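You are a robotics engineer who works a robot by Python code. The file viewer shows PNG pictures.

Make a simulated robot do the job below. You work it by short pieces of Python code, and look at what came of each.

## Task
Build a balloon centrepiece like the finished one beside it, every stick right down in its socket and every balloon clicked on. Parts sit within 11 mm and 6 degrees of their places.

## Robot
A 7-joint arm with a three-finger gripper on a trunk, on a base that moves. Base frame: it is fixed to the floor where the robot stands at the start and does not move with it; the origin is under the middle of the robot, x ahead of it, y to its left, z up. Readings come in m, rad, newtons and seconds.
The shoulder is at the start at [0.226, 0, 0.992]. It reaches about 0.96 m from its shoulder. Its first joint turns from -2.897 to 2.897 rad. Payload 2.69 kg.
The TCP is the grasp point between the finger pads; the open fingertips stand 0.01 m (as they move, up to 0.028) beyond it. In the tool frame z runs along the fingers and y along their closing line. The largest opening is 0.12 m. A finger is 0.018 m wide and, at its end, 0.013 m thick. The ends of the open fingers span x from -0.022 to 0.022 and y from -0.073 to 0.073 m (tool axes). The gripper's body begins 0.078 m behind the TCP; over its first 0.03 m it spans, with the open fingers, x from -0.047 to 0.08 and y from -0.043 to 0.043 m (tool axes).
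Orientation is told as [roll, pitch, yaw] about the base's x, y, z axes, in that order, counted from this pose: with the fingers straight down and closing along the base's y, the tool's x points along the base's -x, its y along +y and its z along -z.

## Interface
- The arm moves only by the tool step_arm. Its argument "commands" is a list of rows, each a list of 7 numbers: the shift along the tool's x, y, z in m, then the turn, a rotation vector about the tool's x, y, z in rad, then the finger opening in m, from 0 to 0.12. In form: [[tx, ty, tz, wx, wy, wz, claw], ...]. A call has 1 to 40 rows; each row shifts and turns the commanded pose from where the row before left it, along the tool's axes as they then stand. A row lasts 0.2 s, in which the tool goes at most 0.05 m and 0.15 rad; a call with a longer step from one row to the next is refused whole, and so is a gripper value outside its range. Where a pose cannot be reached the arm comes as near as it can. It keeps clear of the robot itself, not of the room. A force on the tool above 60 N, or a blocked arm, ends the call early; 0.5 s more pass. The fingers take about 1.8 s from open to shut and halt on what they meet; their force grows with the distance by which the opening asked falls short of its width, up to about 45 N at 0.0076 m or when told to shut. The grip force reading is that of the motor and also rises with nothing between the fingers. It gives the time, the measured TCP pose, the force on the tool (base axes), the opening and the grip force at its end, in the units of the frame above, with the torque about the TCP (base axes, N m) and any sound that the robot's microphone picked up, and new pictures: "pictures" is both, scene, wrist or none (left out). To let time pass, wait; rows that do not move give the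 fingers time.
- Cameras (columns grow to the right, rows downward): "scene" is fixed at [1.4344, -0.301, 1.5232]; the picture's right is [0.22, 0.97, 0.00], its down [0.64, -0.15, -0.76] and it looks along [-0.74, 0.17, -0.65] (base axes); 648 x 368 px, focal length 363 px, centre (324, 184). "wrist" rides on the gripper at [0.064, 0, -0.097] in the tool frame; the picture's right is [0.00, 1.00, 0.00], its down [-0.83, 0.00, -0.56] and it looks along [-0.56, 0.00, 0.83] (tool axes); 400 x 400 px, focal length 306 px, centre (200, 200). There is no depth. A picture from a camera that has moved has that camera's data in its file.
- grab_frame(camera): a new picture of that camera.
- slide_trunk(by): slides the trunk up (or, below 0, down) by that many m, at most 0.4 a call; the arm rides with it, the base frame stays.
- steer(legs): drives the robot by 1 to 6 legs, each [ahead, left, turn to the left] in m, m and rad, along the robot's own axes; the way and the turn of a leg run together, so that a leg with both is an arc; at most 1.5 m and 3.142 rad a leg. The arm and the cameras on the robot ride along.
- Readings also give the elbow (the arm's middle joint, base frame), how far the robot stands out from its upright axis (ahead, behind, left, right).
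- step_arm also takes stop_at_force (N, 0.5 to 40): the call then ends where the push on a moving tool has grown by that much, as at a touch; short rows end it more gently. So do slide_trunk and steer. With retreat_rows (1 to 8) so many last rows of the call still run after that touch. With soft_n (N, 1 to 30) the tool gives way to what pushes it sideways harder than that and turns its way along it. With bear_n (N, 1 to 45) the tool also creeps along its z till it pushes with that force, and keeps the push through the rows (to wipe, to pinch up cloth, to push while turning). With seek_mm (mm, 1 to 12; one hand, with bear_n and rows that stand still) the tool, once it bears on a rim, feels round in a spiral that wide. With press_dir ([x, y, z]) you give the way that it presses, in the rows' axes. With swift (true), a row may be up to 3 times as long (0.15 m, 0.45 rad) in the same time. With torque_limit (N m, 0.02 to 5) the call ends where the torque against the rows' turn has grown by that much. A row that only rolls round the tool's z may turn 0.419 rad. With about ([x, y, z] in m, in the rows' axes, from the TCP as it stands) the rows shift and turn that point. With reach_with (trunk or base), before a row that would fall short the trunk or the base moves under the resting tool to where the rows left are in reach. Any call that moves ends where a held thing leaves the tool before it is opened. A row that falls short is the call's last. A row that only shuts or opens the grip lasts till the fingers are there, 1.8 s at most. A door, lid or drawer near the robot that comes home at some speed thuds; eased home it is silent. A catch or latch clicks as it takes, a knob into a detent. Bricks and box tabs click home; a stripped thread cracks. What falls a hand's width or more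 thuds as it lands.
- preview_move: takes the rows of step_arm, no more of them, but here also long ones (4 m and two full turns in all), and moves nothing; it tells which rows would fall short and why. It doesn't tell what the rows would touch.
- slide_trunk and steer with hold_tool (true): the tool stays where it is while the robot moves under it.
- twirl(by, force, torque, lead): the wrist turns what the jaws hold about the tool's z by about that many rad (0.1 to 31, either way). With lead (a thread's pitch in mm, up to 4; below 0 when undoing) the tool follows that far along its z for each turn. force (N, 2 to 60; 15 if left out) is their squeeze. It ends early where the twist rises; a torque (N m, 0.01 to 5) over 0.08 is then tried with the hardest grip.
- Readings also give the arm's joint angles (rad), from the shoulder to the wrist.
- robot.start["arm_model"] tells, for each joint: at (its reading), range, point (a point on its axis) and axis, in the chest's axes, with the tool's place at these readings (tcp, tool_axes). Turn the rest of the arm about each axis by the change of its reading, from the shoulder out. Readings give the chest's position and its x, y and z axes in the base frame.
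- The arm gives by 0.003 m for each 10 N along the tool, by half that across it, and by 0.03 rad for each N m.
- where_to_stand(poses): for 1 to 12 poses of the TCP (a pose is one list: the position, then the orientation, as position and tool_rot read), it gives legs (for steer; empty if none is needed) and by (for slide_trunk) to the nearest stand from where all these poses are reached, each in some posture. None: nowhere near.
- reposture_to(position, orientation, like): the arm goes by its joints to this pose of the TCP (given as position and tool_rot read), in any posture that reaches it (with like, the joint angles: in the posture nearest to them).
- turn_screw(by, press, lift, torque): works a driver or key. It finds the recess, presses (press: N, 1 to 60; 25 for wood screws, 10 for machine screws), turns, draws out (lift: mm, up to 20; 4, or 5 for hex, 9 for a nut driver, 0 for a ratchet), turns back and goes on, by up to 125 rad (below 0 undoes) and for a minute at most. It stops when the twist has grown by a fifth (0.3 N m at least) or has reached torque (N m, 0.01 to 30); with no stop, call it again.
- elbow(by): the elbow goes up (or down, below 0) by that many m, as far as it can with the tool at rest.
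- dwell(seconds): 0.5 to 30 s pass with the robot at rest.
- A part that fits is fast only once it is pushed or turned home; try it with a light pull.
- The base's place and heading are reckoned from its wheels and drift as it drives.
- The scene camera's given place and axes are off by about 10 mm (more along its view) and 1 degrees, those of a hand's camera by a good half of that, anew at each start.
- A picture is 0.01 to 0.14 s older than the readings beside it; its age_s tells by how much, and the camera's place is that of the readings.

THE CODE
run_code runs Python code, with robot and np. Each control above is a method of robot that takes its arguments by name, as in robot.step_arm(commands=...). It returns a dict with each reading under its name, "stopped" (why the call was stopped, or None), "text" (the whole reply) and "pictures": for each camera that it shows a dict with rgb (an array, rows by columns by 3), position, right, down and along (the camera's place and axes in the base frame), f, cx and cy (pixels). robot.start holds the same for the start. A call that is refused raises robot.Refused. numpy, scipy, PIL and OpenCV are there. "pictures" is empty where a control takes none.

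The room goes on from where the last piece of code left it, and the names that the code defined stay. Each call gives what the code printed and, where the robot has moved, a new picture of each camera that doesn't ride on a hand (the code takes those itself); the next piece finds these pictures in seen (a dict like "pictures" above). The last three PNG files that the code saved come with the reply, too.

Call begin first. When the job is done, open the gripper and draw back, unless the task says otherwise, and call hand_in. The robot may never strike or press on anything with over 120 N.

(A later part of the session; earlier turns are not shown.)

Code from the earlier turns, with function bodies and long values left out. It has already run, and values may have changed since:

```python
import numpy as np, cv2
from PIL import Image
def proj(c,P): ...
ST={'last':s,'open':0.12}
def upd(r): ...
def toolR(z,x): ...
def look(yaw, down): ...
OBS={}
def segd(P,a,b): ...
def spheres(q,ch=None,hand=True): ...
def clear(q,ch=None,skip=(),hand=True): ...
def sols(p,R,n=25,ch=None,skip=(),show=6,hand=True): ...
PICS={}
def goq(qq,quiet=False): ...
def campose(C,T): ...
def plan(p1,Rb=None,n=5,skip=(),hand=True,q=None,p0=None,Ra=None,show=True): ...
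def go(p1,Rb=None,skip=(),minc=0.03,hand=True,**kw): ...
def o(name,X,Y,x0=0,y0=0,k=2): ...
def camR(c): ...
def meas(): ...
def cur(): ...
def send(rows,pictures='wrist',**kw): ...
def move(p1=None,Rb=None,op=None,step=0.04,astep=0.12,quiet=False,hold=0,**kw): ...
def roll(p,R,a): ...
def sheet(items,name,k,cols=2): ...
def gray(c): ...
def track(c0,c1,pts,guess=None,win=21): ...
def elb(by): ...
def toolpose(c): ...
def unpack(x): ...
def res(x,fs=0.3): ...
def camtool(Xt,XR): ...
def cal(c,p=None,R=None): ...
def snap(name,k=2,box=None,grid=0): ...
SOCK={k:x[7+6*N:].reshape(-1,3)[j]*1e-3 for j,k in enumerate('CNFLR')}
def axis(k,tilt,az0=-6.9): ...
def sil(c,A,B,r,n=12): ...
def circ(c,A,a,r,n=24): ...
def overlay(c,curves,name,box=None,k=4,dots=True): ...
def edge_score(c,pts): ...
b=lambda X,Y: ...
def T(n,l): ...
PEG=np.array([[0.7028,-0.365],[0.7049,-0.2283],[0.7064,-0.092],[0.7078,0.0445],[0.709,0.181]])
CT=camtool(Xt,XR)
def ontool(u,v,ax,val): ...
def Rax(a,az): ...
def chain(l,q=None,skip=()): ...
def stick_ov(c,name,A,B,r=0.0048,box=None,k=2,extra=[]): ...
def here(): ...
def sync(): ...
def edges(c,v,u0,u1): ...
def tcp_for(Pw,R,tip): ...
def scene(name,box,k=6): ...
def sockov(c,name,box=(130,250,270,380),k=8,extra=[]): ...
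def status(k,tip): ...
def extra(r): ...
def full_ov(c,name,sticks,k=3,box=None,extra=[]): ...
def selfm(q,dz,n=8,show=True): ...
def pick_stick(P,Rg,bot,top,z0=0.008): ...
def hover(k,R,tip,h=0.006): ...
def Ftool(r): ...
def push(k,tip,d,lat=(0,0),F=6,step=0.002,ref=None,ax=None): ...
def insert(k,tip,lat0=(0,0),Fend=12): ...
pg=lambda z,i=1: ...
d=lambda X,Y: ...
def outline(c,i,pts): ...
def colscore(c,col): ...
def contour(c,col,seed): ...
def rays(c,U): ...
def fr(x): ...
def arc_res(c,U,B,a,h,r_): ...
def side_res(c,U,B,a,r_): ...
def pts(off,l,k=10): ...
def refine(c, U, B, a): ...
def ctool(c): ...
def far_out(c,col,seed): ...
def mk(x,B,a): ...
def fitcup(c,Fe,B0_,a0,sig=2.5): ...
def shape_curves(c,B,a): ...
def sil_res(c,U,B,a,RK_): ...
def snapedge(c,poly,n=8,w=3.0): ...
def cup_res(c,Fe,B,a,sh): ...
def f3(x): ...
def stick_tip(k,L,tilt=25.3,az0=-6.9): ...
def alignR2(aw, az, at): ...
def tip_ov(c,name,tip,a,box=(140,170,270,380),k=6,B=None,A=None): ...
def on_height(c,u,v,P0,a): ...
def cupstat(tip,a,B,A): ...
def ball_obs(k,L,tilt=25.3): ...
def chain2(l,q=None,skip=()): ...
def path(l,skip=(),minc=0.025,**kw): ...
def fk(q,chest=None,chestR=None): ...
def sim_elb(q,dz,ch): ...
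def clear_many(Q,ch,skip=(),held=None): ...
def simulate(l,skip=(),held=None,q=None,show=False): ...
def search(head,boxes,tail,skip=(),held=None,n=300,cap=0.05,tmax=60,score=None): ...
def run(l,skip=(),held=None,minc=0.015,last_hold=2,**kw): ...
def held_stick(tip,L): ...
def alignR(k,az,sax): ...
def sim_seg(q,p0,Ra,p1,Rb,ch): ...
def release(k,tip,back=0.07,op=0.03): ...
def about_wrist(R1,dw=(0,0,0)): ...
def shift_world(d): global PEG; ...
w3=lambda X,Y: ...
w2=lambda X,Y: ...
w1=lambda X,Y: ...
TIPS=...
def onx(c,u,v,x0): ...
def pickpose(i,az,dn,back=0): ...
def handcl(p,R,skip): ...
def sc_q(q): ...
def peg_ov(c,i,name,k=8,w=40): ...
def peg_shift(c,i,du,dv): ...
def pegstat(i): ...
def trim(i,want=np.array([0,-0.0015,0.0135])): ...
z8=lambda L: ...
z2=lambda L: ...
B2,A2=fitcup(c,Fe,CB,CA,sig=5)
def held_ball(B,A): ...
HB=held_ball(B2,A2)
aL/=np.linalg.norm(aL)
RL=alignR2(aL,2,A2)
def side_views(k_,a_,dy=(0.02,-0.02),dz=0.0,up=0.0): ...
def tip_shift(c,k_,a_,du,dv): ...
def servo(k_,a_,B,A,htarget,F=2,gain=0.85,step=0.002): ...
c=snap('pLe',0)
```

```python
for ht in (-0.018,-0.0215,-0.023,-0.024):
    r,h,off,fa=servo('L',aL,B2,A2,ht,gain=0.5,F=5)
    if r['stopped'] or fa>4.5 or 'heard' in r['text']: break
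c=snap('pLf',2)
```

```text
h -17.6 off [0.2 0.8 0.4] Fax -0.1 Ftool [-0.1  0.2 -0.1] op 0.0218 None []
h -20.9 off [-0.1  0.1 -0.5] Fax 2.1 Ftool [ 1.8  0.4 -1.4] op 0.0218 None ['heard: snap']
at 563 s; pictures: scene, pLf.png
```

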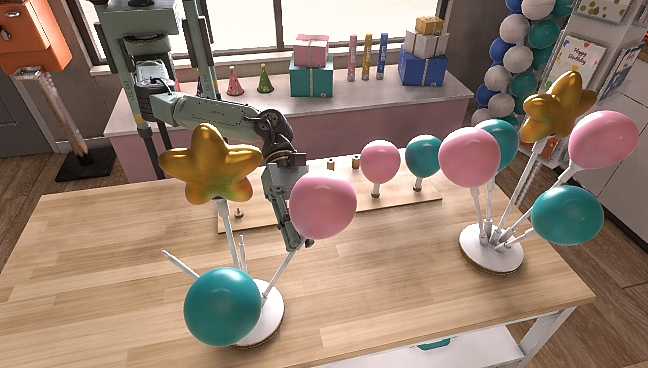

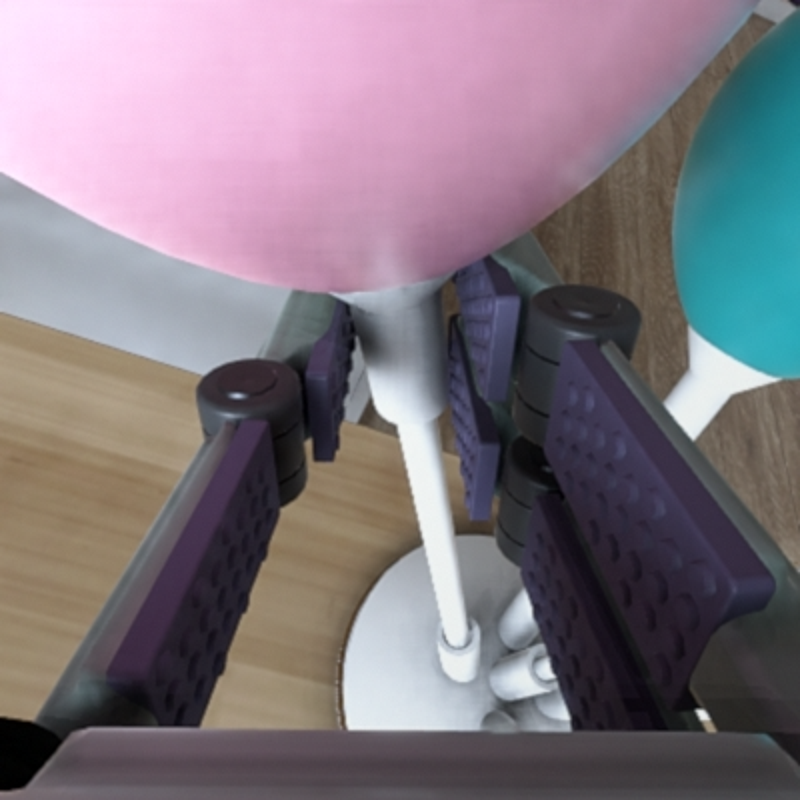

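```python
def let_go(k_,a_,B,A):
    p,R=cur();r=move(p-0.0015*a_,R,step=0.001,hold=4,stop_at_force=5,quiet=True);print('press',Ftool(r).round(1),cupstat(TIPS[k_],a_,B,A)[0],r['stopped'],extra(r))
    p,R=cur();r=move(p+0.002*a_,R,step=0.001,hold=4,quiet=True);print('unload',Ftool(r).round(1),cupstat(TIPS[k_],a_,B,A)[0],extra(r))
    for op in (0.026,0.046):
        r=send([[0,0,0,0,0,0,op]]*3);print(r['opening'],Ftool(r).round(1),extra(r))
    p,R=cur();bk=-R[:,2]+(R[:,2]@a_)*a_*0.6;bk/=np.linalg.norm(bk)
    r=move(p+0.07*bk,R,step=0.006,hold=2,stop_at_force=2);print(extra(r))
    S_=TIPS[k_]-0.02*a_;OBS['B'+k_]=(S_+0.09*a_,S_+0.118*a_,0.056);OBS['cup'+k_]=(S_,S_+0.05*a_,0.018)
let_go('L',aL,B2,A2)
c=snap('pLg',2)
```

```text
cup above tip -21.1 off [-0.3  0.4 -1.1] axis err mrad [ 1. -5.  4.]
press [ 4.1  0.3 -2. ] -0.021057983163717323 None ['mean force: [-0.35, 0.9, 4.41]']
cup above tip -20.5 off [-0.4 -0.2 -1.1] axis err mrad [ 1. -1.  4.]
unload [ 2.6  0.2 -1.7] -0.020489069040317824 ['mean force: [-0.59, 0.55, 3.04]']
0.0263 [ 0.6  0.1 -0.3] ['mean force: [-0.09, 0.02, 0.66]']
0.0459 [ 0.1 -0.   0. ] ['mean force: [0.05, 0.05, 0.04]']
t 571.8 p [0.9444, -0.2573, 1.0357] rot [0.619, 1.086, -2.417] F [0.3, -0.7, 0.3] T [-0.03, -0.01, 0.01] op 0.0459 g 0.1 
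   q [0.089, 1.784, -1.609, 1.258, 0.658, -1.154, -2.086] elb [0.5486, -0.5819, 1.1086] trunk [-0.612, 0.001] stop None {}
   err mm/mrad [array([ 0.3,  2.1, -1.1]), array([ 5.9, -1.2,  9.5]), array([ 0.4,  1.7, -1.7])]
['mean force: [-0.53, -0.1, 0.14]']
at 572 s; pictures: scene, pLg.png
```

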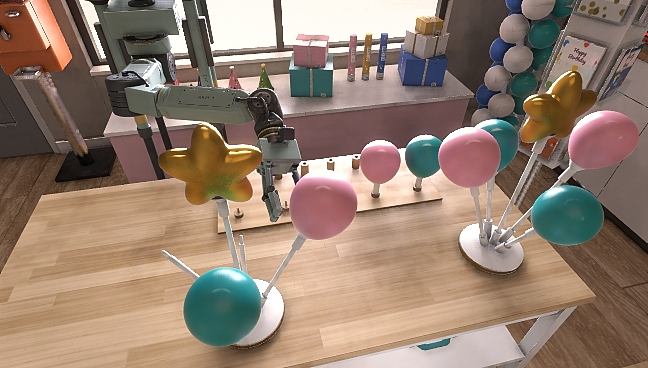

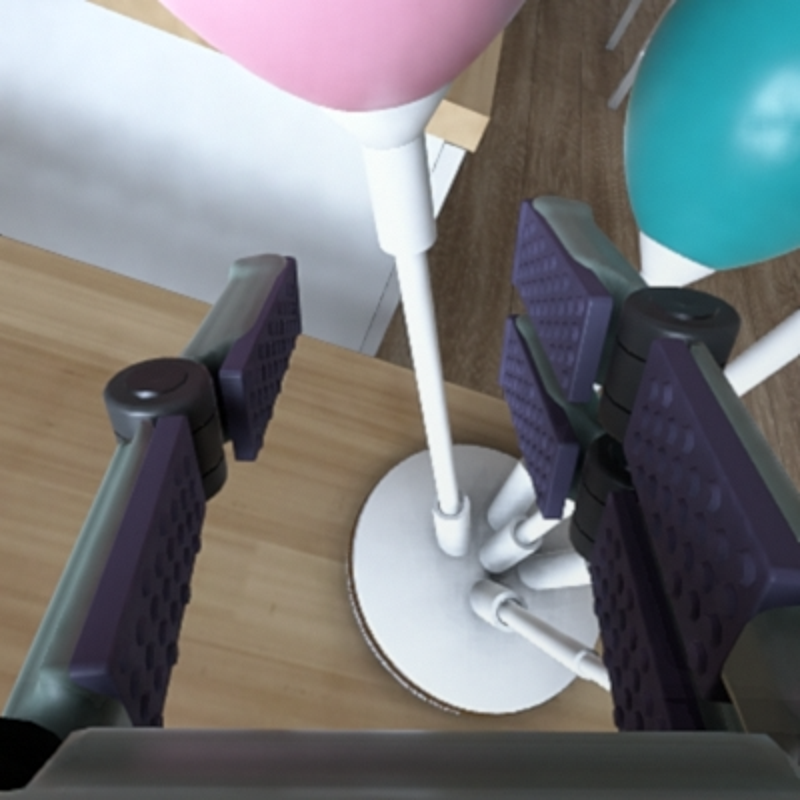

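```python
p,R=cur()
for i in range(5): OBS['p%d'%i]=(np.array([*PEG[i],0.79]),np.array([*PEG[i],0.813]),0.004)
for i in (3,4): OBS['b%d'%i]=(np.array([*PEG[i],0.89]),np.array([*PEG[i],0.918]),0.056)
for az in (60,62,64): print(az,handcl(*pickpose(3,az,16.5),['b3','p3']))
pre=pickpose(3,62,16.5,0.095);pre=(pre[0]+[0,0,0.008],pre[1]);fin=pickpose(3,62,16.5)
LP3=[(p+[-0.1,0,0.02],R),(np.array([0.70,-0.17,1.02]),look(50,18)),(pre[0]+[0,-0.02,0.07],pre[1]),pre]
print(simulate(LP3,(),None,show=True)[:2]);print(simulate(LP3+[fin],('b3','p3'),None,show=True)[:2])
aR=TIPS['R']-SOCK['R'];aR/=np.linalg.norm(aR)
for az in (-25,-15,-5,5):
    RR=alignR2(aR,az,A2);pR=tcp_for(TIPS['R']+0.028*aR,RR,B2)
    L2=[(fin[0]+[0,0,0.06],fin[1]),(np.array([0.69,-0.08,1.03]),look(55,16)),(np.array([0.74,-0.36,1.08]),look(15,16)),(pR-0.12*RR[:,2]+[0,0,0.015],RR),(pR,RR),(pR-0.048*aR,RR)]
    q_=simulate(LP3+[fin],('b3','p3'),None)[2];sv=cur();ST['cp'],ST['cR']=fin
    print(az,RR[:,2].round(2));out=simulate(L2,('R','b3','p3'),HB,q=q_,show=True);ST['cp'],ST['cR']=sv
```

```text
60 (np.float64(0.006), 'h1')
62 (np.float64(0.01), 'h1')
64 (np.float64(0.01), 'p2')
   [ 0.844 -0.259  1.057] [ 0.2   1.86 -1.55  1.63  0.69 -1.4  -1.95] elb [ 0.54 -0.62  1.14] margin 0.30 (np.float64(0.024394335024576476), 'BL')
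   [ 0.7  -0.17  1.02] [ 0.43  1.64 -1.45  2.04  0.64 -0.82 -2.  ] elb [ 0.53 -0.7   1.06] margin 0.31 (np.float64(0.1089784676222923), 'BL')
   [ 0.661 -0.077  0.927] [ 0.25  1.45 -1.58  1.92  0.42 -0.64 -2.03] elb [ 0.55 -0.64  0.99] margin 0.53 (np.float64(0.03653181887992631), 'b3')
   [ 0.661 -0.057  0.857] [ 0.2   1.3  -1.64  1.83  0.25 -0.61 -2.03] elb [ 0.54 -0.62  0.93] margin 0.66 (np.float64(0.018246077956782666), 'h1')
(np.float64(0.018246077956782666), np.float64(0.30227755806331125))
   [ 0.844 -0.259  1.057] [ 0.2   1.86 -1.55  1.63  0.69 -1.4  -1.95] elb [ 0.54 -0.62  1.14] margin 0.30 (np.float64(0.024394335024576476), 'BL')
   [ 0.7  -0.17  1.02] [ 0.43  1.64 -1.45  2.04  0.64 -0.82 -2.  ] elb [ 0.53 -0.7   1.06] margin 0.31 (np.float64(0.1089784676222923), 'BL')
   [ 0.661 -0.077  0.927] [ 0.25  1.45 -1.58  1.92  0.42 -0.64 -2.03] elb [ 0.55 -0.64  0.99] margin 0.53 (np.float64(0.07975539868182026), 'h1')
   [ 0.661 -0.057  0.857] [ 0.2   1.3  -1.64  1.83  0.25 -0.61 -2.03] elb [ 0.54 -0.62  0.93] margin 0.66 (np.float64(0.018246077956782666), 'h1')
   [0.704 0.024 0.822] [-0.05  1.27 -1.6   1.44  0.24 -0.46 -2.03] elb [ 0.54 -0.53  0.92] margin 0.78 (np.float64(0.007334397586141211), 'table')
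(np.float64(0.007334397586141211), np.float64(0.30227755806331125))
-25 [ 0.81 -0.38 -0.45]
   [0.704 0.024 0.882] [-0.04  1.4  -1.6   1.5   0.38 -0.5  -2.04] elb [ 0.55 -0.53  0.97] margin 0.76 (np.float64(0.017987337687768286), 'table')
   [ 0.69 -0.08  1.03] [ 0.21  1.65 -1.47  1.87  0.61 -0.76 -2.  ] elb [ 0.55 -0.63  1.06] margin 0.51 (np.float64(0.03980777550740754), 'b4')
   [ 0.74 -0.36  1.08] [ 0.67  1.72 -1.31  2.23  0.6  -1.36 -1.75] elb [ 0.49 -0.78  1.09] margin 0.34 (np.float64(0.1779549516009627), 'model')
   [ 0.877 -0.465  1.135] [ 0.35  1.74 -1.2   1.51  0.58 -1.79 -1.28] elb [ 0.53 -0.67  1.1 ] margin 0.21 (np.float64(0.06512152126596105), 'S4')
   [ 0.974 -0.51   1.066] [ 0.33  1.64 -1.28  1.24  0.5  -1.5  -1.34] elb [ 0.54 -0.67  1.07] margin 0.24 (np.float64(0.05076787843652977), 'S4')
   [ 0.977 -0.489  1.022] [ 0.3   1.59 -1.33  1.24  0.45 -1.49 -1.28] elb [ 0.55 -0.66  1.05] margin 0.51 (np.float64(0.057191556968421625), 'S3')
-15 [ 0.89 -0.24 -0.38]
   [0.704 0.024 0.882] [-0.04  1.4  -1.6   1.5   0.38 -0.5  -2.04] elb [ 0.55 -0.53  0.97] margin 0.76 (np.float64(0.017987337687768286), 'table')
   [ 0.69 -0.08  1.03] [ 0.21  1.65 -1.47  1.87  0.61 -0.76 -2.  ] elb [ 0.55 -0.63  1.06] margin 0.51 (np.float64(0.03980777550740754), 'b4')
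   [ 0.74 -0.36  1.08] [ 0.67  1.72 -1.31  2.23  0.6  -1.36 -1.75] elb [ 0.49 -0.78  1.09] margin 0.34 (np.float64(0.1779549516009627), 'model')
   [ 0.866 -0.483  1.125] [ 0.52  1.66 -1.17  1.74  0.55 -1.66 -1.32] elb [ 0.52 -0.73  1.08] margin 0.35 (np.float64(0.08169686537259388), 'S4')
   [ 0.973 -0.512  1.065] [ 0.45  1.59 -1.26  1.41  0.46 -1.36 -1.38] elb [ 0.53 -0.71  1.05] margin 0.38 (np.float64(0.05944705315812762), 'S4')
   [ 0.976 -0.491  1.021] [ 0.42  1.53 -1.32  1.4   0.39 -1.35 -1.32] elb [ 0.53 -0.7   1.03] margin 0.60 (np.float64(0.05716034807169901), 'S3')
-5 [ 0.95 -0.08 -0.3 ]
   [0.704 0.024 0.882] [-0.04  1.4  -1.6   1.5   0.38 -0.5  -2.04] elb [ 0.55 -0.53  0.97] margin 0.76 (np.float64(0.017987337687768286), 'table')
   [ 0.69 -0.08  1.03] [ 0.21  1.65 -1.47  1.87  0.61 -0.76 -2.  ] elb [ 0.55 -0.63  1.06] margin 0.51 (np.float64(0.03980777550740754), 'b4')
   [ 0.74 -0.36  1.08] [ 0.67  1.72 -1.31  2.23  0.6  -1.36 -1.75] elb [ 0.49 -0.78  1.09] margin 0.34 (np.float64(0.1779549516009627), 'model')
   [ 0.858 -0.504  1.114] [ 0.68  1.57 -1.16  1.9   0.52 -1.46 -1.4 ] elb [ 0.49 -0.78  1.04] margin 0.35 (np.float64(0.09581524099364924), 'S4')
   [ 0.972 -0.514  1.063] [ 0.56  1.52 -1.25  1.52  0.43 -1.17 -1.46] elb [ 0.51 -0.75  1.02] margin 0.58 (np.float64(0.06433800560628125), 'S4')
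   [ 0.975 -0.493  1.02 ] [ 0.53  1.46 -1.3   1.52  0.34 -1.16 -1.4 ] elb [ 0.52 -0.73  1.  ] margin 0.67 (np.float64(0.05711873088361785), 'S3')
5 [ 0.97  0.09 -0.22]
   [0.704 0.024 0.882] [-0.04  1.4  -1.6   1.5   0.38 -0.5  -2.04] elb [ 0.55 -0.53  0.97] margin 0.76 (np.float64(0.017987337687768286), 'table')
   [ 0.69 -0.08  1.03] [ 0.21  1.65 -1.47  1.87  0.61 -0.76 -2.  ] elb [ 0.55 -0.63  1.06] margin 0.51 (np.float64(0.03980777550740754), 'b4')
   [ 0.74 -0.36  1.08] [ 0.67  1.72 -1.31  2.23  0.6  -1.36 -1.75] elb [ 0.49 -0.78  1.09] margin 0.34 (np.float64(0.1779549516009627), 'model')
   [ 0.856 -0.527  1.103] [ 0.84  1.47 -1.16  1.99  0.51 -1.19 -1.52] elb [ 0.45 -0.83  1.01] margin 0.35 (np.float64(0.10663424625539825), 'S4')
   [ 0.972 -0.517  1.062] [ 0.65  1.45 -1.23  1.58  0.44 -0.94 -1.58] elb [ 0.49 -0.77  1.  ] margin 0.61 (np.float64(0.06496839690835962), 'S4')
   [ 0.975 -0.496  1.019] [ 0.62  1.38 -1.27  1.57  0.33 -0.93 -1.52] elb [ 0.5  -0.76  0.97] margin 0.74 (np.float64(0.05707565287566954), 'S3')
at 572 s; pictures: none, as the robot has not moved
```

```python
LP3=[(p+[-0.1,0,0.02],R),(np.array([0.70,-0.17,1.02]),look(50,18)),(pre[0]+[0,-0.02,0.07],pre[1]),0.07,pre]
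print(simulate(LP3+[fin],('b3','p3'),None,show=True)[:2])
r=run(LP3,(),None,step=0.03,astep=0.1,minc=0.012)
c=snap('pk3a',2);peg_ov(c,3,'pk3az.png');
```

```text
[ 0.844 -0.259  1.057] [ 0.2   1.86 -1.55  1.63  0.69 -1.4  -1.95] elb [ 0.54 -0.62  1.14] margin 0.30 (np.float64(0.024394335024576476), 'BL')
   [ 0.7  -0.17  1.02] [ 0.43  1.64 -1.45  2.04  0.64 -0.82 -2.  ] elb [ 0.53 -0.7   1.06] margin 0.31 (np.float64(0.1089784676222923), 'BL')
   [ 0.661 -0.077  0.927] [ 0.25  1.45 -1.58  1.92  0.42 -0.64 -2.03] elb [ 0.55 -0.64  0.99] margin 0.53 (np.float64(0.07975539868182026), 'h1')
   0.07 [ 0.23  1.68 -1.74  1.92  0.27 -0.56 -1.65] elb [ 0.55 -0.63  1.06] margin 0.49 (np.float64(0.0799373910615693), 'h1')
   [ 0.661 -0.057  0.857] [ 0.17  1.5  -1.79  1.83  0.1  -0.57 -1.66] elb [ 0.55 -0.61  1.  ] margin 0.52 (np.float64(0.018246076514273096), 'h1')
   [0.704 0.024 0.822] [-0.07  1.43 -1.78  1.44  0.08 -0.43 -1.66] elb [ 0.55 -0.52  0.97] margin 0.67 (np.float64(0.007334270417809791), 'table')
(np.float64(0.007247763537636037), np.float64(0.30227755806331125))
0 cl 0.024 [0.199, 1.848, -1.552, 1.639, 0.674, -1.391, -1.941] elb [0.5387, -0.6208, 1.1369] None []
1 cl 0.109 [0.431, 1.623, -1.45, 2.044, 0.627, -0.813, -2.007] elb [0.5311, -0.7016, 1.059] None []
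2 cl 0.037 [0.243, 1.436, -1.592, 1.908, 0.4, -0.63, -2.03] elb [0.5485, -0.636, 0.9858] None []
elbow [0.227, 1.646, -1.728, 1.909, 0.278, -0.564, -1.695] [0.5526, -0.6332, 1.0511] None
4 cl 0.018 [0.171, 1.475, -1.777, 1.824, 0.11, -0.564, -1.695] elb [0.551, -0.6108, 0.9885] None []
box 159 60
at 579 s; pictures: scene, pk3a.png, pk3az.png
```

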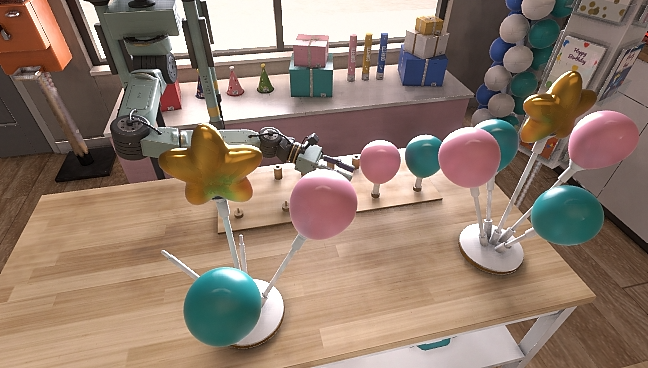

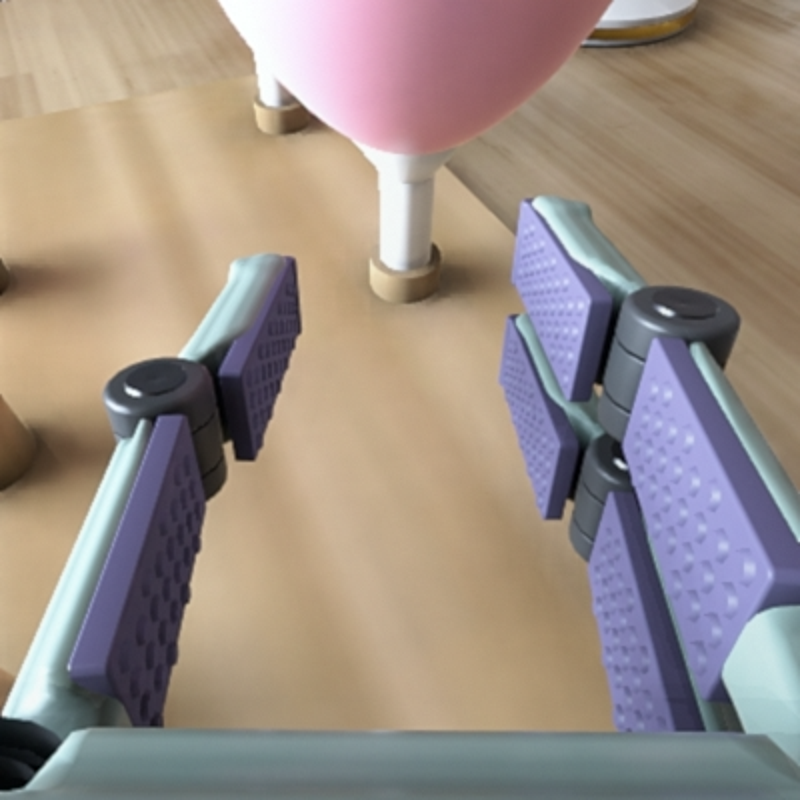

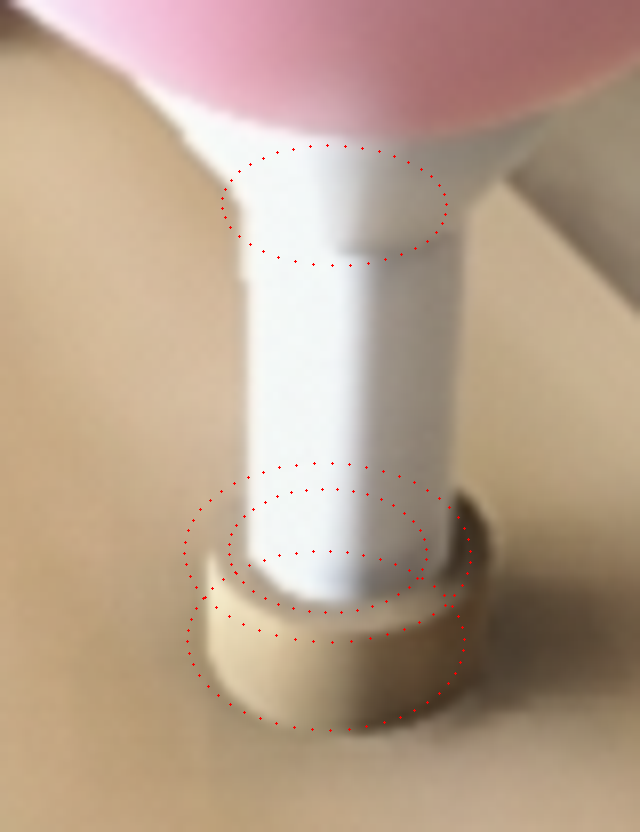

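```python
d_=peg_shift(c,3,21/8,-10/8);PEG[3:]=PEG[3:]+d_
mid=pickpose(3,62,16.5,0.03)
r=move(mid[0]+[0,0,0.002],mid[1],step=0.006,hold=3,stop_at_force=2.5);print(extra(r))
c=snap('pk3b',0);peg_ov(c,3,'pk3bz.png',k=7,w=50);
```

```text
shift [2.3942 0.451 ]
t 582.3 p [0.6919, 0.0017, 0.8323] rot [-0.002, 1.289, -2.054] F [-0.6, -1.1, 0.6] T [0.01, 0.0, 0.0] op 0.0459 g 0.0 
   q [0.002, 1.435, -1.77, 1.562, 0.099, -0.475, -1.689] elb [0.5496, -0.5517, 0.9732] trunk [-0.606, 0.007] stop None {}
   err mm/mrad [array([-0.6,  2.9, -0.6]), array([ 5.7, -2.4,  7.4]), array([-1.3,  2.2, -0.5])]
['mean force: [0.27, 0.19, -0.13]']
box 152 82
at 582 s; pictures: scene, pk3bz.png
```

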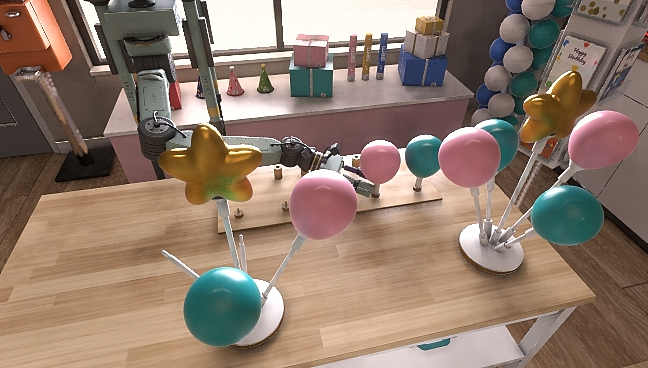

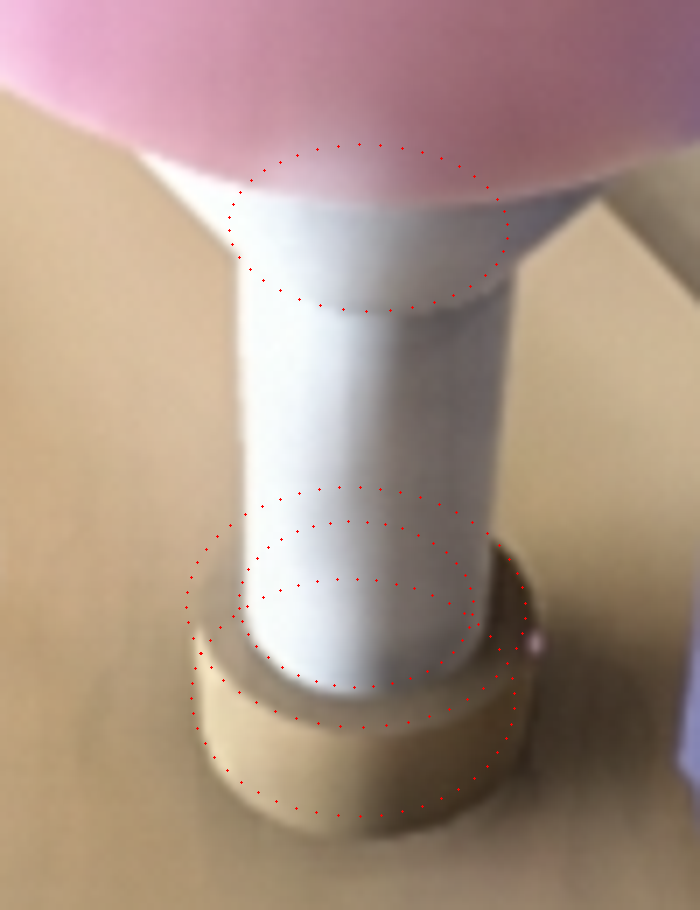

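```python
d_=peg_shift(c,3,8/7,7/7);PEG[3:]=PEG[3:]+d_
sync()
fin=pickpose(3,62,16.5)
r=move(fin[0],fin[1],step=0.004,hold=3,stop_at_force=2.5);print(extra(r))
v=pegstat(3)
c=snap('pk3c',2);peg_ov(c,3,'pk3cz.png',k=7,w=50);
```

```text
shift [ 0.1954 -0.945 ]
t 584.7 p [0.7052, 0.0225, 0.8216] rot [0.004, 1.28, -2.058] F [-0.8, -0.6, -0.1] T [0.0, -0.05, -0.02] op 0.0459 g 0.0 
   q [-0.072, 1.424, -1.772, 1.442, 0.106, -0.436, -1.688] elb [0.5456, -0.5265, 0.9695] trunk [-0.606, 0.007] stop None {}
   err mm/mrad [array([-1. , -0.8, -0.7]), array([-3. ,  0.3, -2.3]), array([-0.5, -1. , -0.1])]
['mean force: [-0.24, 0.18, 0.24]']
cup in tool [ 0.8 -1.4 14.5] want (0,-1.5,13.5)
box 148 105
at 585 s; pictures: scene, pk3c.png, pk3cz.png
```

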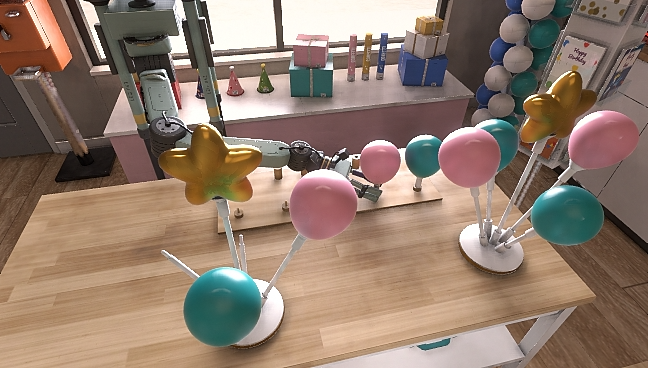

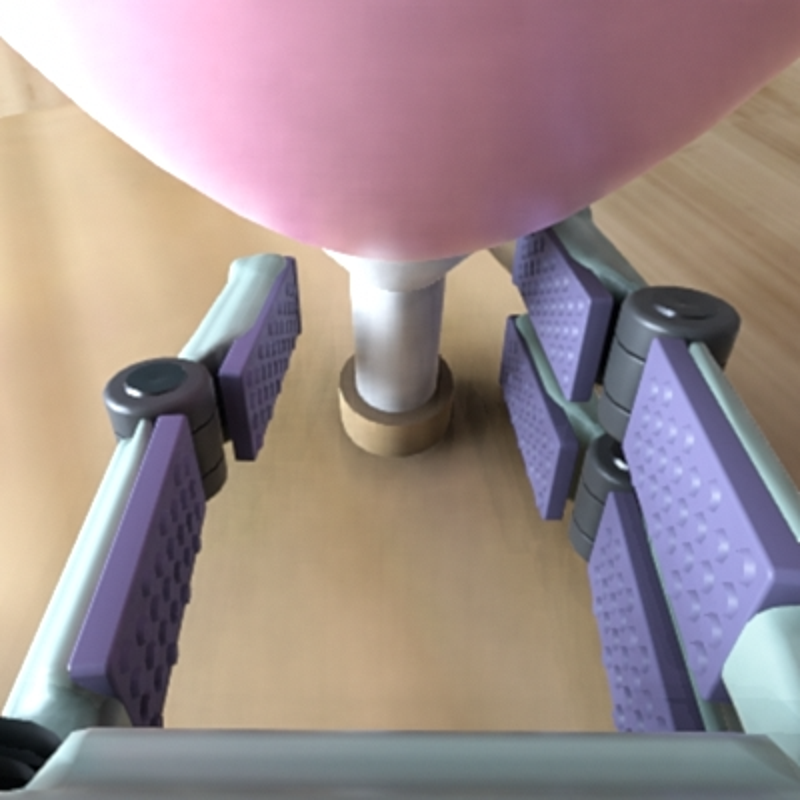

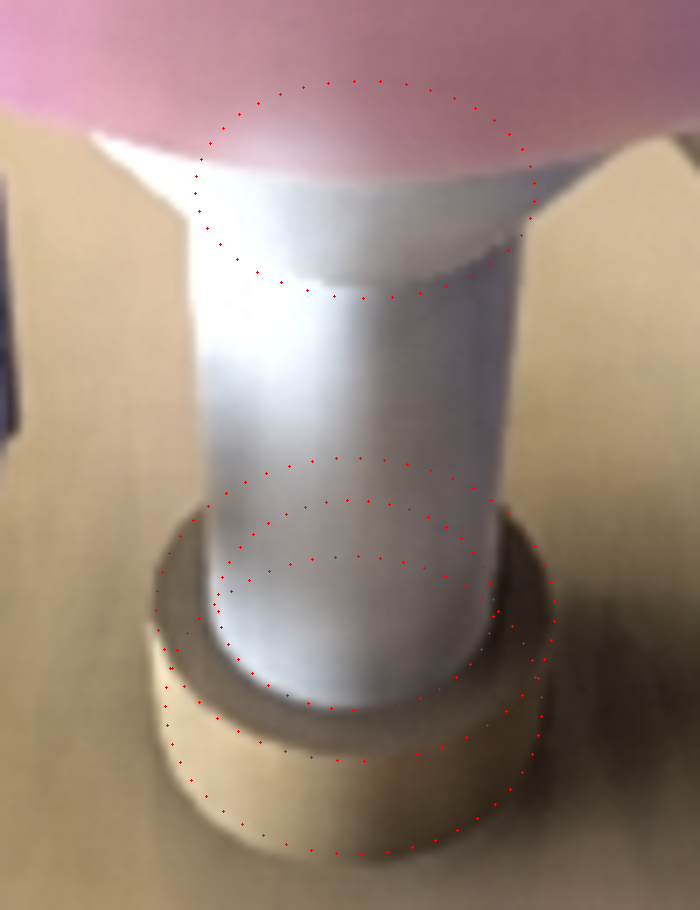

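```python
for op in (0.034,0.028,0.0228):
    r=send([[0,0,0,0,0,0,op]]*4);print(op,r['opening'],r['grip_force'],Ftool(r).round(1))
    if r['grip_force']>2: break
pegstat(3)
if r['grip_force']<2:
    sync();p,R=cur()
    r=move(p+[0,0,0.012],R,step=0.0015,hold=3,stop_at_force=2);print(extra(r))
c=snap('pk3e',2)
```

```text
0.034 0.0337 0.0 [-0.  -0.1  0.3]
0.028 0.0284 0.1 [ 0.  -0.1  0. ]
0.0228 0.0233 0.2 [0.1 0.2 0.1]
cup in tool [ 0.9 -1.5 14.4] want (0,-1.5,13.5)
t 590.9 p [0.7061, 0.0217, 0.8335] rot [0.002, 1.28, -2.06] F [-1.3, -0.2, -0.4] T [0.01, 0.03, -0.01] op 0.0234 g 0.4 
   q [-0.07, 1.457, -1.775, 1.456, 0.14, -0.442, -1.688] elb [0.5476, -0.521, 0.9813] trunk [-0.606, 0.007] stop None {}
   err mm/mrad [array([ 0.5, -0.6, -0.3]), array([1.2, 0.2, 1.8]), array([-0.5,  0.6,  0.3])]
['mean force: [-0.78, 0.03, -0.79]']
at 591 s; pictures: scene, pk3e.png
```

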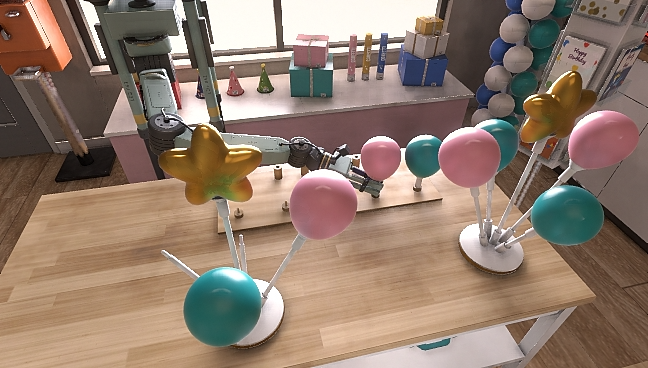

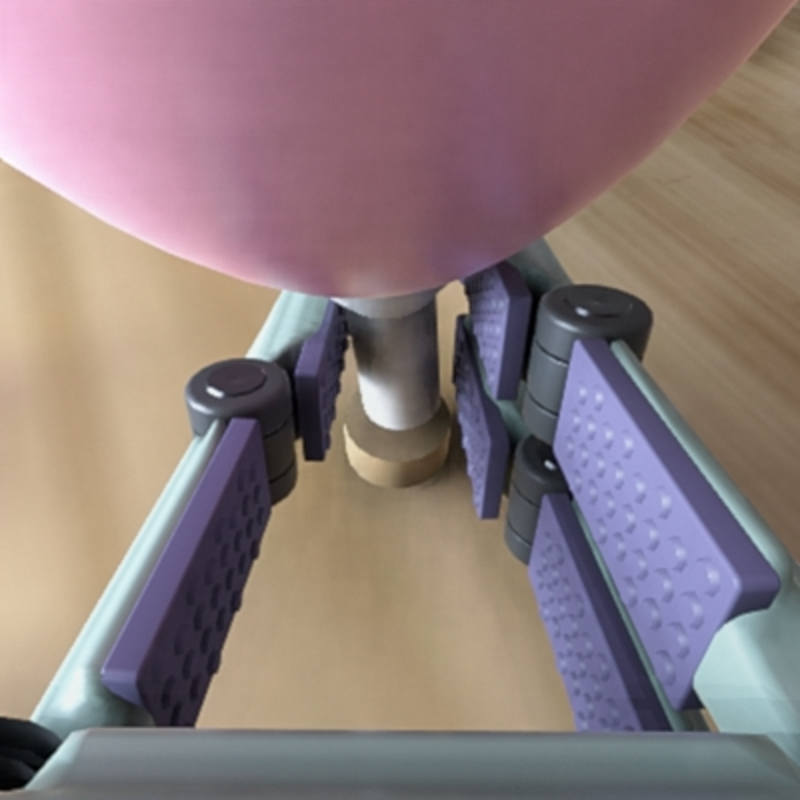

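```python
r=send([[0,0,0,0,0,0,0.0195]]*4);print(r['opening'],r['grip_force'],Ftool(r).round(1))
p,R=cur()
r=move(p+[0,0,0.007],R,step=0.0015,hold=3,stop_at_force=2.5);print(extra(r))
if not r['stopped'] and np.linalg.norm(Ftool(r))<2.5:
    r=move(p+[0,0,0.026],R,step=0.002,hold=3,stop_at_force=2.5);print(extra(r))
    if not r['stopped'] and np.linalg.norm(Ftool(r))<1.5:
        r=send([[0,0,0,0,0,0,0.0155]]*5);print(r['opening'],r['grip_force'],Ftool(r).round(1))
        p,R=cur();r=move(p+[0,0,0.03],R,step=0.01,hold=2,quiet=True)
c=snap('pk3g',2)
overlay(c,[circ(CT,B2,A2,0.009,50),circ(CT,B2+0.034*A2,A2,0.009,50)],'pk3gz.png',(150,120,250,230),8);
```

```text
0.0221 11.9 [-0.1 -1.8  0.2]
t 593.9 p [0.7078, 0.0227, 0.8419] rot [0.004, 1.28, -2.06] F [0.2, -0.2, 0.1] T [0.02, -0.03, 0.0] op 0.0221 g 11.7 
   q [-0.07, 1.477, -1.777, 1.459, 0.157, -0.442, -1.688] elb [0.5488, -0.5254, 0.9865] trunk [-0.606, 0.007] stop None {}
   err mm/mrad [array([2.2, 0.4, 1.1]), array([ 0.9, -0.3, -0.1]), array([ 1.6, -0.5,  0.1])]
['mean force: [-0.16, 0.16, -0.08]']
t 596.7 p [0.7055, 0.0239, 0.8589] rot [0.004, 1.28, -2.06] F [0.0, 0.3, -0.2] T [0.01, 0.02, 0.03] op 0.0221 g 11.3 
   q [-0.072, 1.522, -1.78, 1.473, 0.202, -0.449, -1.688] elb [0.5503, -0.5222, 1.0028] trunk [-0.606, 0.007] stop None {}
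   err mm/mrad [array([-0.1,  1.6, -0.9]), array([ 0.9, -0.3, -0.1]), array([ 0.9,  1.5, -0.8])]
['mean force: [0.23, 0.0, -0.03]']
0.0221 25.7 [-0.1  0.2  0. ]
at 599 s; pictures: scene, pk3g.png, pk3gz.png
```

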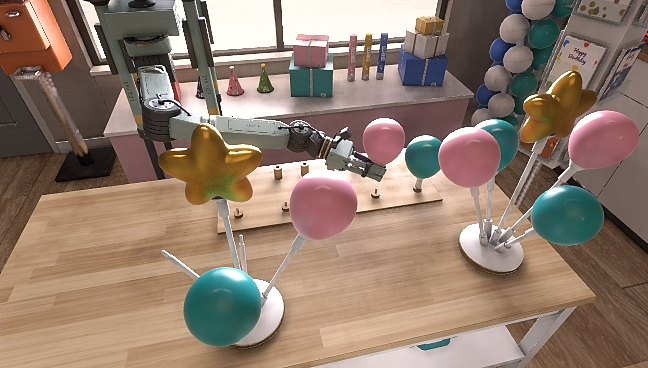

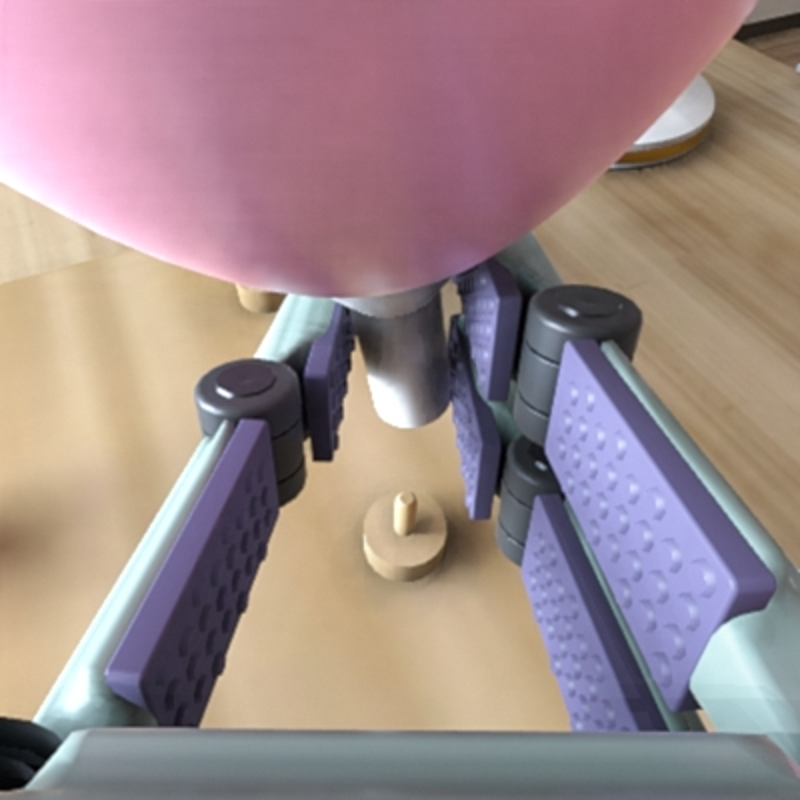

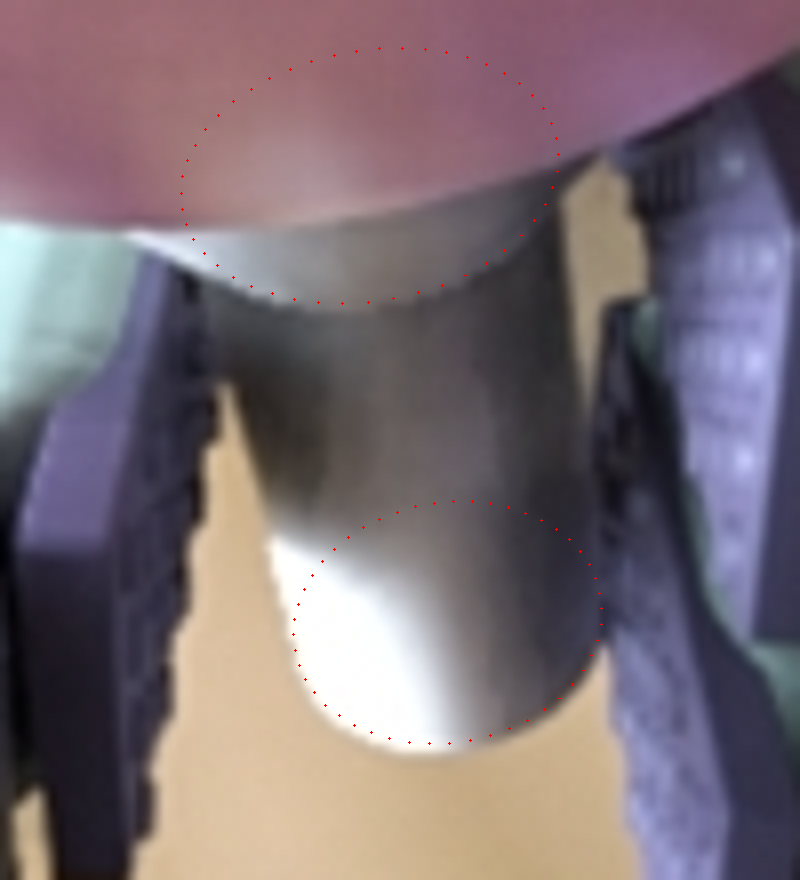

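```python
Fe={'bot':snapedge(c,z8([(297,685),(340,735),(430,756),(520,730),(594,665)]),10,1.5),
 'side':np.vstack([snapedge(c,z8([(236,400),(262,500),(285,620)]),4,1.5),snapedge(c,z8([(565,215),(574,300),(584,390)]),3,1.5)]),
 'jun':snapedge(c,z8([(215,280),(290,306),(370,311),(450,295),(520,252)]),6,1.5),
 'out':np.vstack([snapedge(c,z2([(4,186),(100,233),(200,272),(270,291)]),8,3),snapedge(c,z2([(540,226),(610,168),(690,86),(753,5)]),8,3)])}
B3,A3=fitcup(c,Fe,B2,A2,sig=2.5)
OBS.pop('b3',None);HB=held_ball(B3,A3)
TIPS['R']=TIPS['R']+[0.003,0.001,0];aR=TIPS['R']-SOCK['R'];aR/=np.linalg.norm(aR)
RR=alignR2(aR,-10,A3);pR=tcp_for(TIPS['R']+0.028*aR,RR,B3)
L3=[(np.array([0.68,-0.08,1.03]),look(55,16)),(np.array([0.74,-0.36,1.08]),look(15,16)),(pR-0.12*RR[:,2]+[0,0,0.015],RR),(pR,RR)]
print(simulate(L3,('R',),HB,show=True)[:2])
r=run(L3[:3],(),HB,step=0.025,astep=0.08)
if r: r=run(L3[3:],('R',),HB,step=0.015,astep=0.08)
c=snap('pRb',2);cupstat(TIPS['R'],aR,B3,A3)
tip_ov(c,'pRbz.png',TIPS['R'],aR,B=B3,A=A3,box=(160,160,260,300),k=8);
```

```text
fit [-0.4  0.1 -0.3 -6.3 -0.2] +- [0.2 0.1 0.3 1.  1. ] res 0.83 
B [-0.0216  0.002   0.02  ] a [ 0.9452 -0.1466 -0.2917] pitch 17.2 roll 8.4
   [ 0.68 -0.08  1.03] [ 0.21  1.92 -1.65  1.89  0.54 -0.64 -1.64] elb [ 0.53 -0.62  1.15] margin 0.25 (np.float64(0.04425826078923175), 'b4')
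   [ 0.74 -0.36  1.08] [ 0.72  1.97 -1.41  2.22  0.67 -1.21 -1.54] elb [ 0.46 -0.77  1.17] margin 0.19 (np.float64(0.1805981660067452), 'S3')
   [ 0.866 -0.493  1.122] [ 0.66  1.85 -1.33  1.79  0.72 -1.43 -1.18] elb [ 0.48 -0.77  1.13] margin 0.20 (np.float64(0.0841330332616878), 'S4')
   [ 0.977 -0.512  1.065] [ 0.53  1.74 -1.46  1.44  0.62 -1.17 -1.27] elb [ 0.51 -0.73  1.09] margin 0.33 (np.float64(0.059010619880322135), 'S4')
(np.float64(0.04425826078923175), np.float64(0.18959068959530678))
0 cl 0.044 [0.215, 1.922, -1.656, 1.887, 0.538, -0.635, -1.641] elb [0.5344, -0.624, 1.1465] None []
1 cl 0.181 [0.7, 1.859, -1.389, 2.224, 0.621, -1.262, -1.623] elb [0.4769, -0.7787, 1.1412] None []
2 cl 0.084 [0.635, 1.731, -1.26, 1.806, 0.632, -1.487, -1.258] elb [0.496, -0.7657, 1.1027] None []
0 cl 0.059 [0.511, 1.651, -1.368, 1.431, 0.536, -1.206, -1.34] elb [0.5181, -0.7292, 1.0673] None []
cup above tip 25.7 off [ 0.4 -2.1  2.3] axis err mrad [-0. -2.  1.]
at 611 s; pictures: scene, pRb.png, pRbz.png
```

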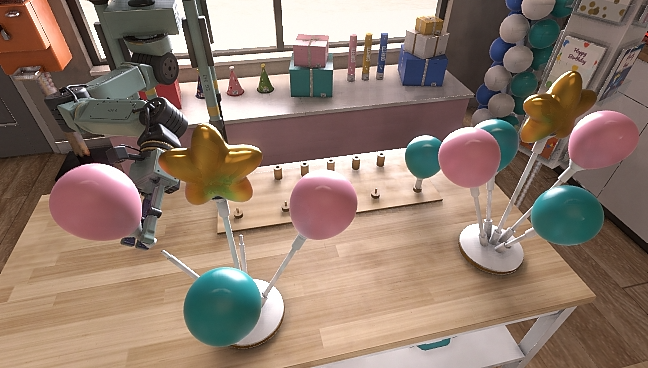

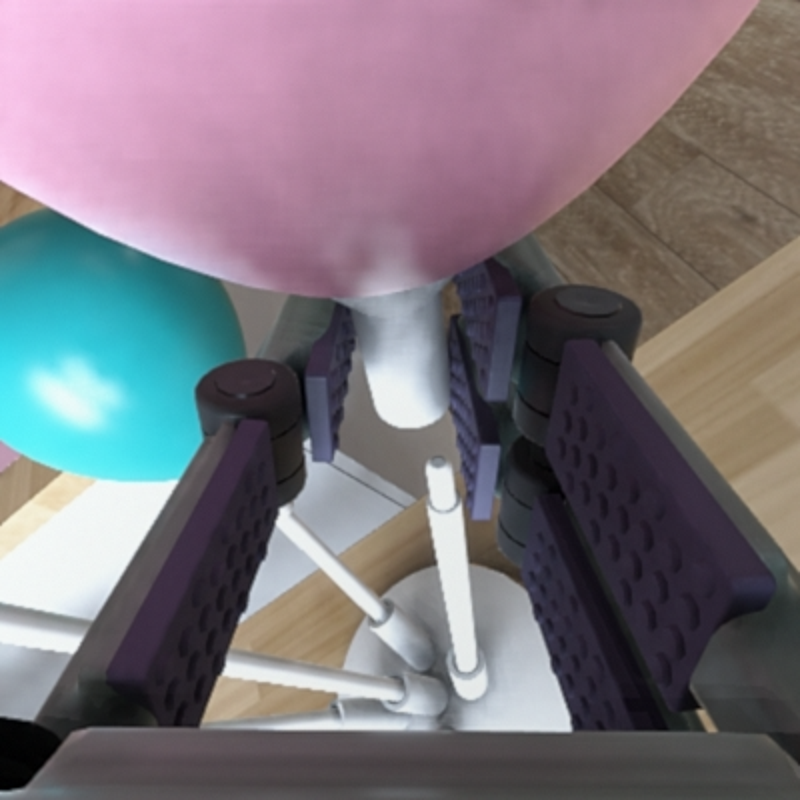

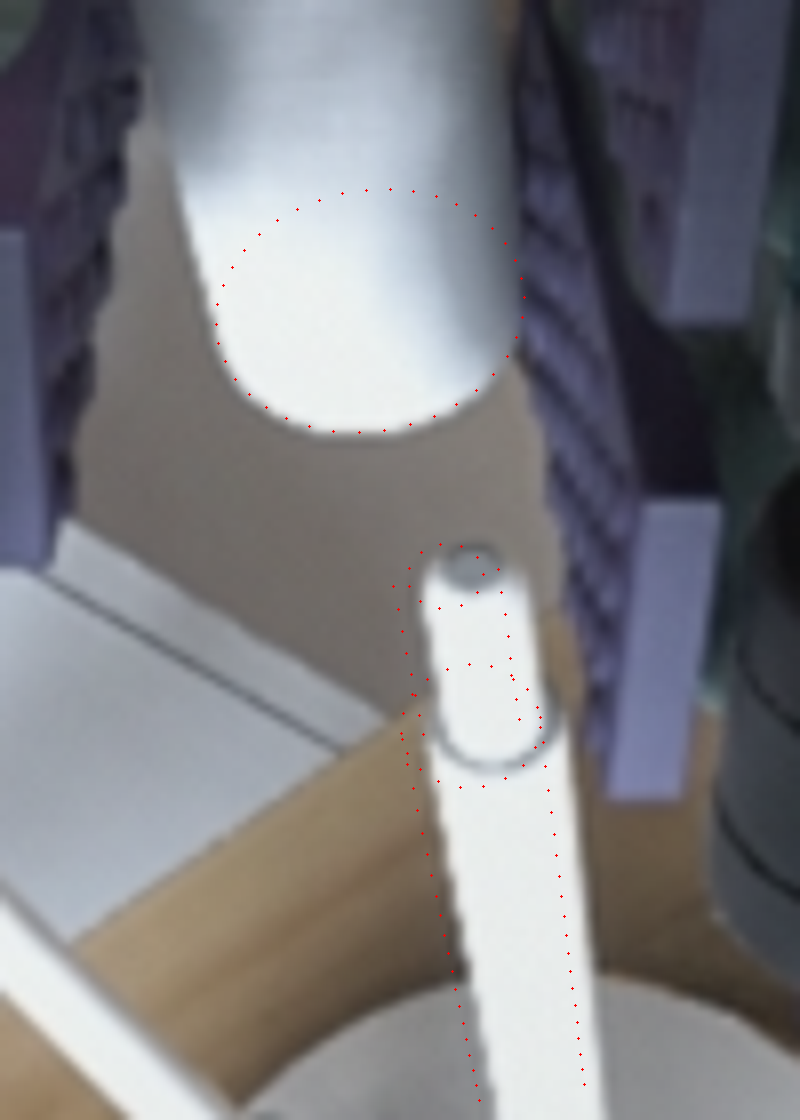

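```python
tip_shift(c,'R',aR,24/8,-14/8)
p,R=cur();move(p+R@np.array([0,0.022,0]),R,step=0.011,hold=3,quiet=True);cA=snap('pRs',0)
im1=tip_ov(cA,None,TIPS['R'],aR,B=B3,A=A3,box=(160,180,240,290),k=8)
move(tcp_for(TIPS['R']+0.026*aR,RR,B3),RR,step=0.008,hold=3,quiet=True)
servo('R',aR,B3,A3,0.014,step=0.004)
c=snap('pRc',0)
im2=tip_ov(c,None,TIPS['R'],aR,B=B3,A=A3,box=(170,180,250,290),k=8)
Image.fromarray(np.hstack([im1,im2])).save('pRcz.png')
```

```text
tip shift [ 0.3 -1.8 -0.9]
h 14.2 off [0.4 0.5 0.9] Fax -0.1 Ftool [-0.1  0.1 -0. ] op 0.0221 None []
at 615 s; pictures: scene, pRcz.png
```

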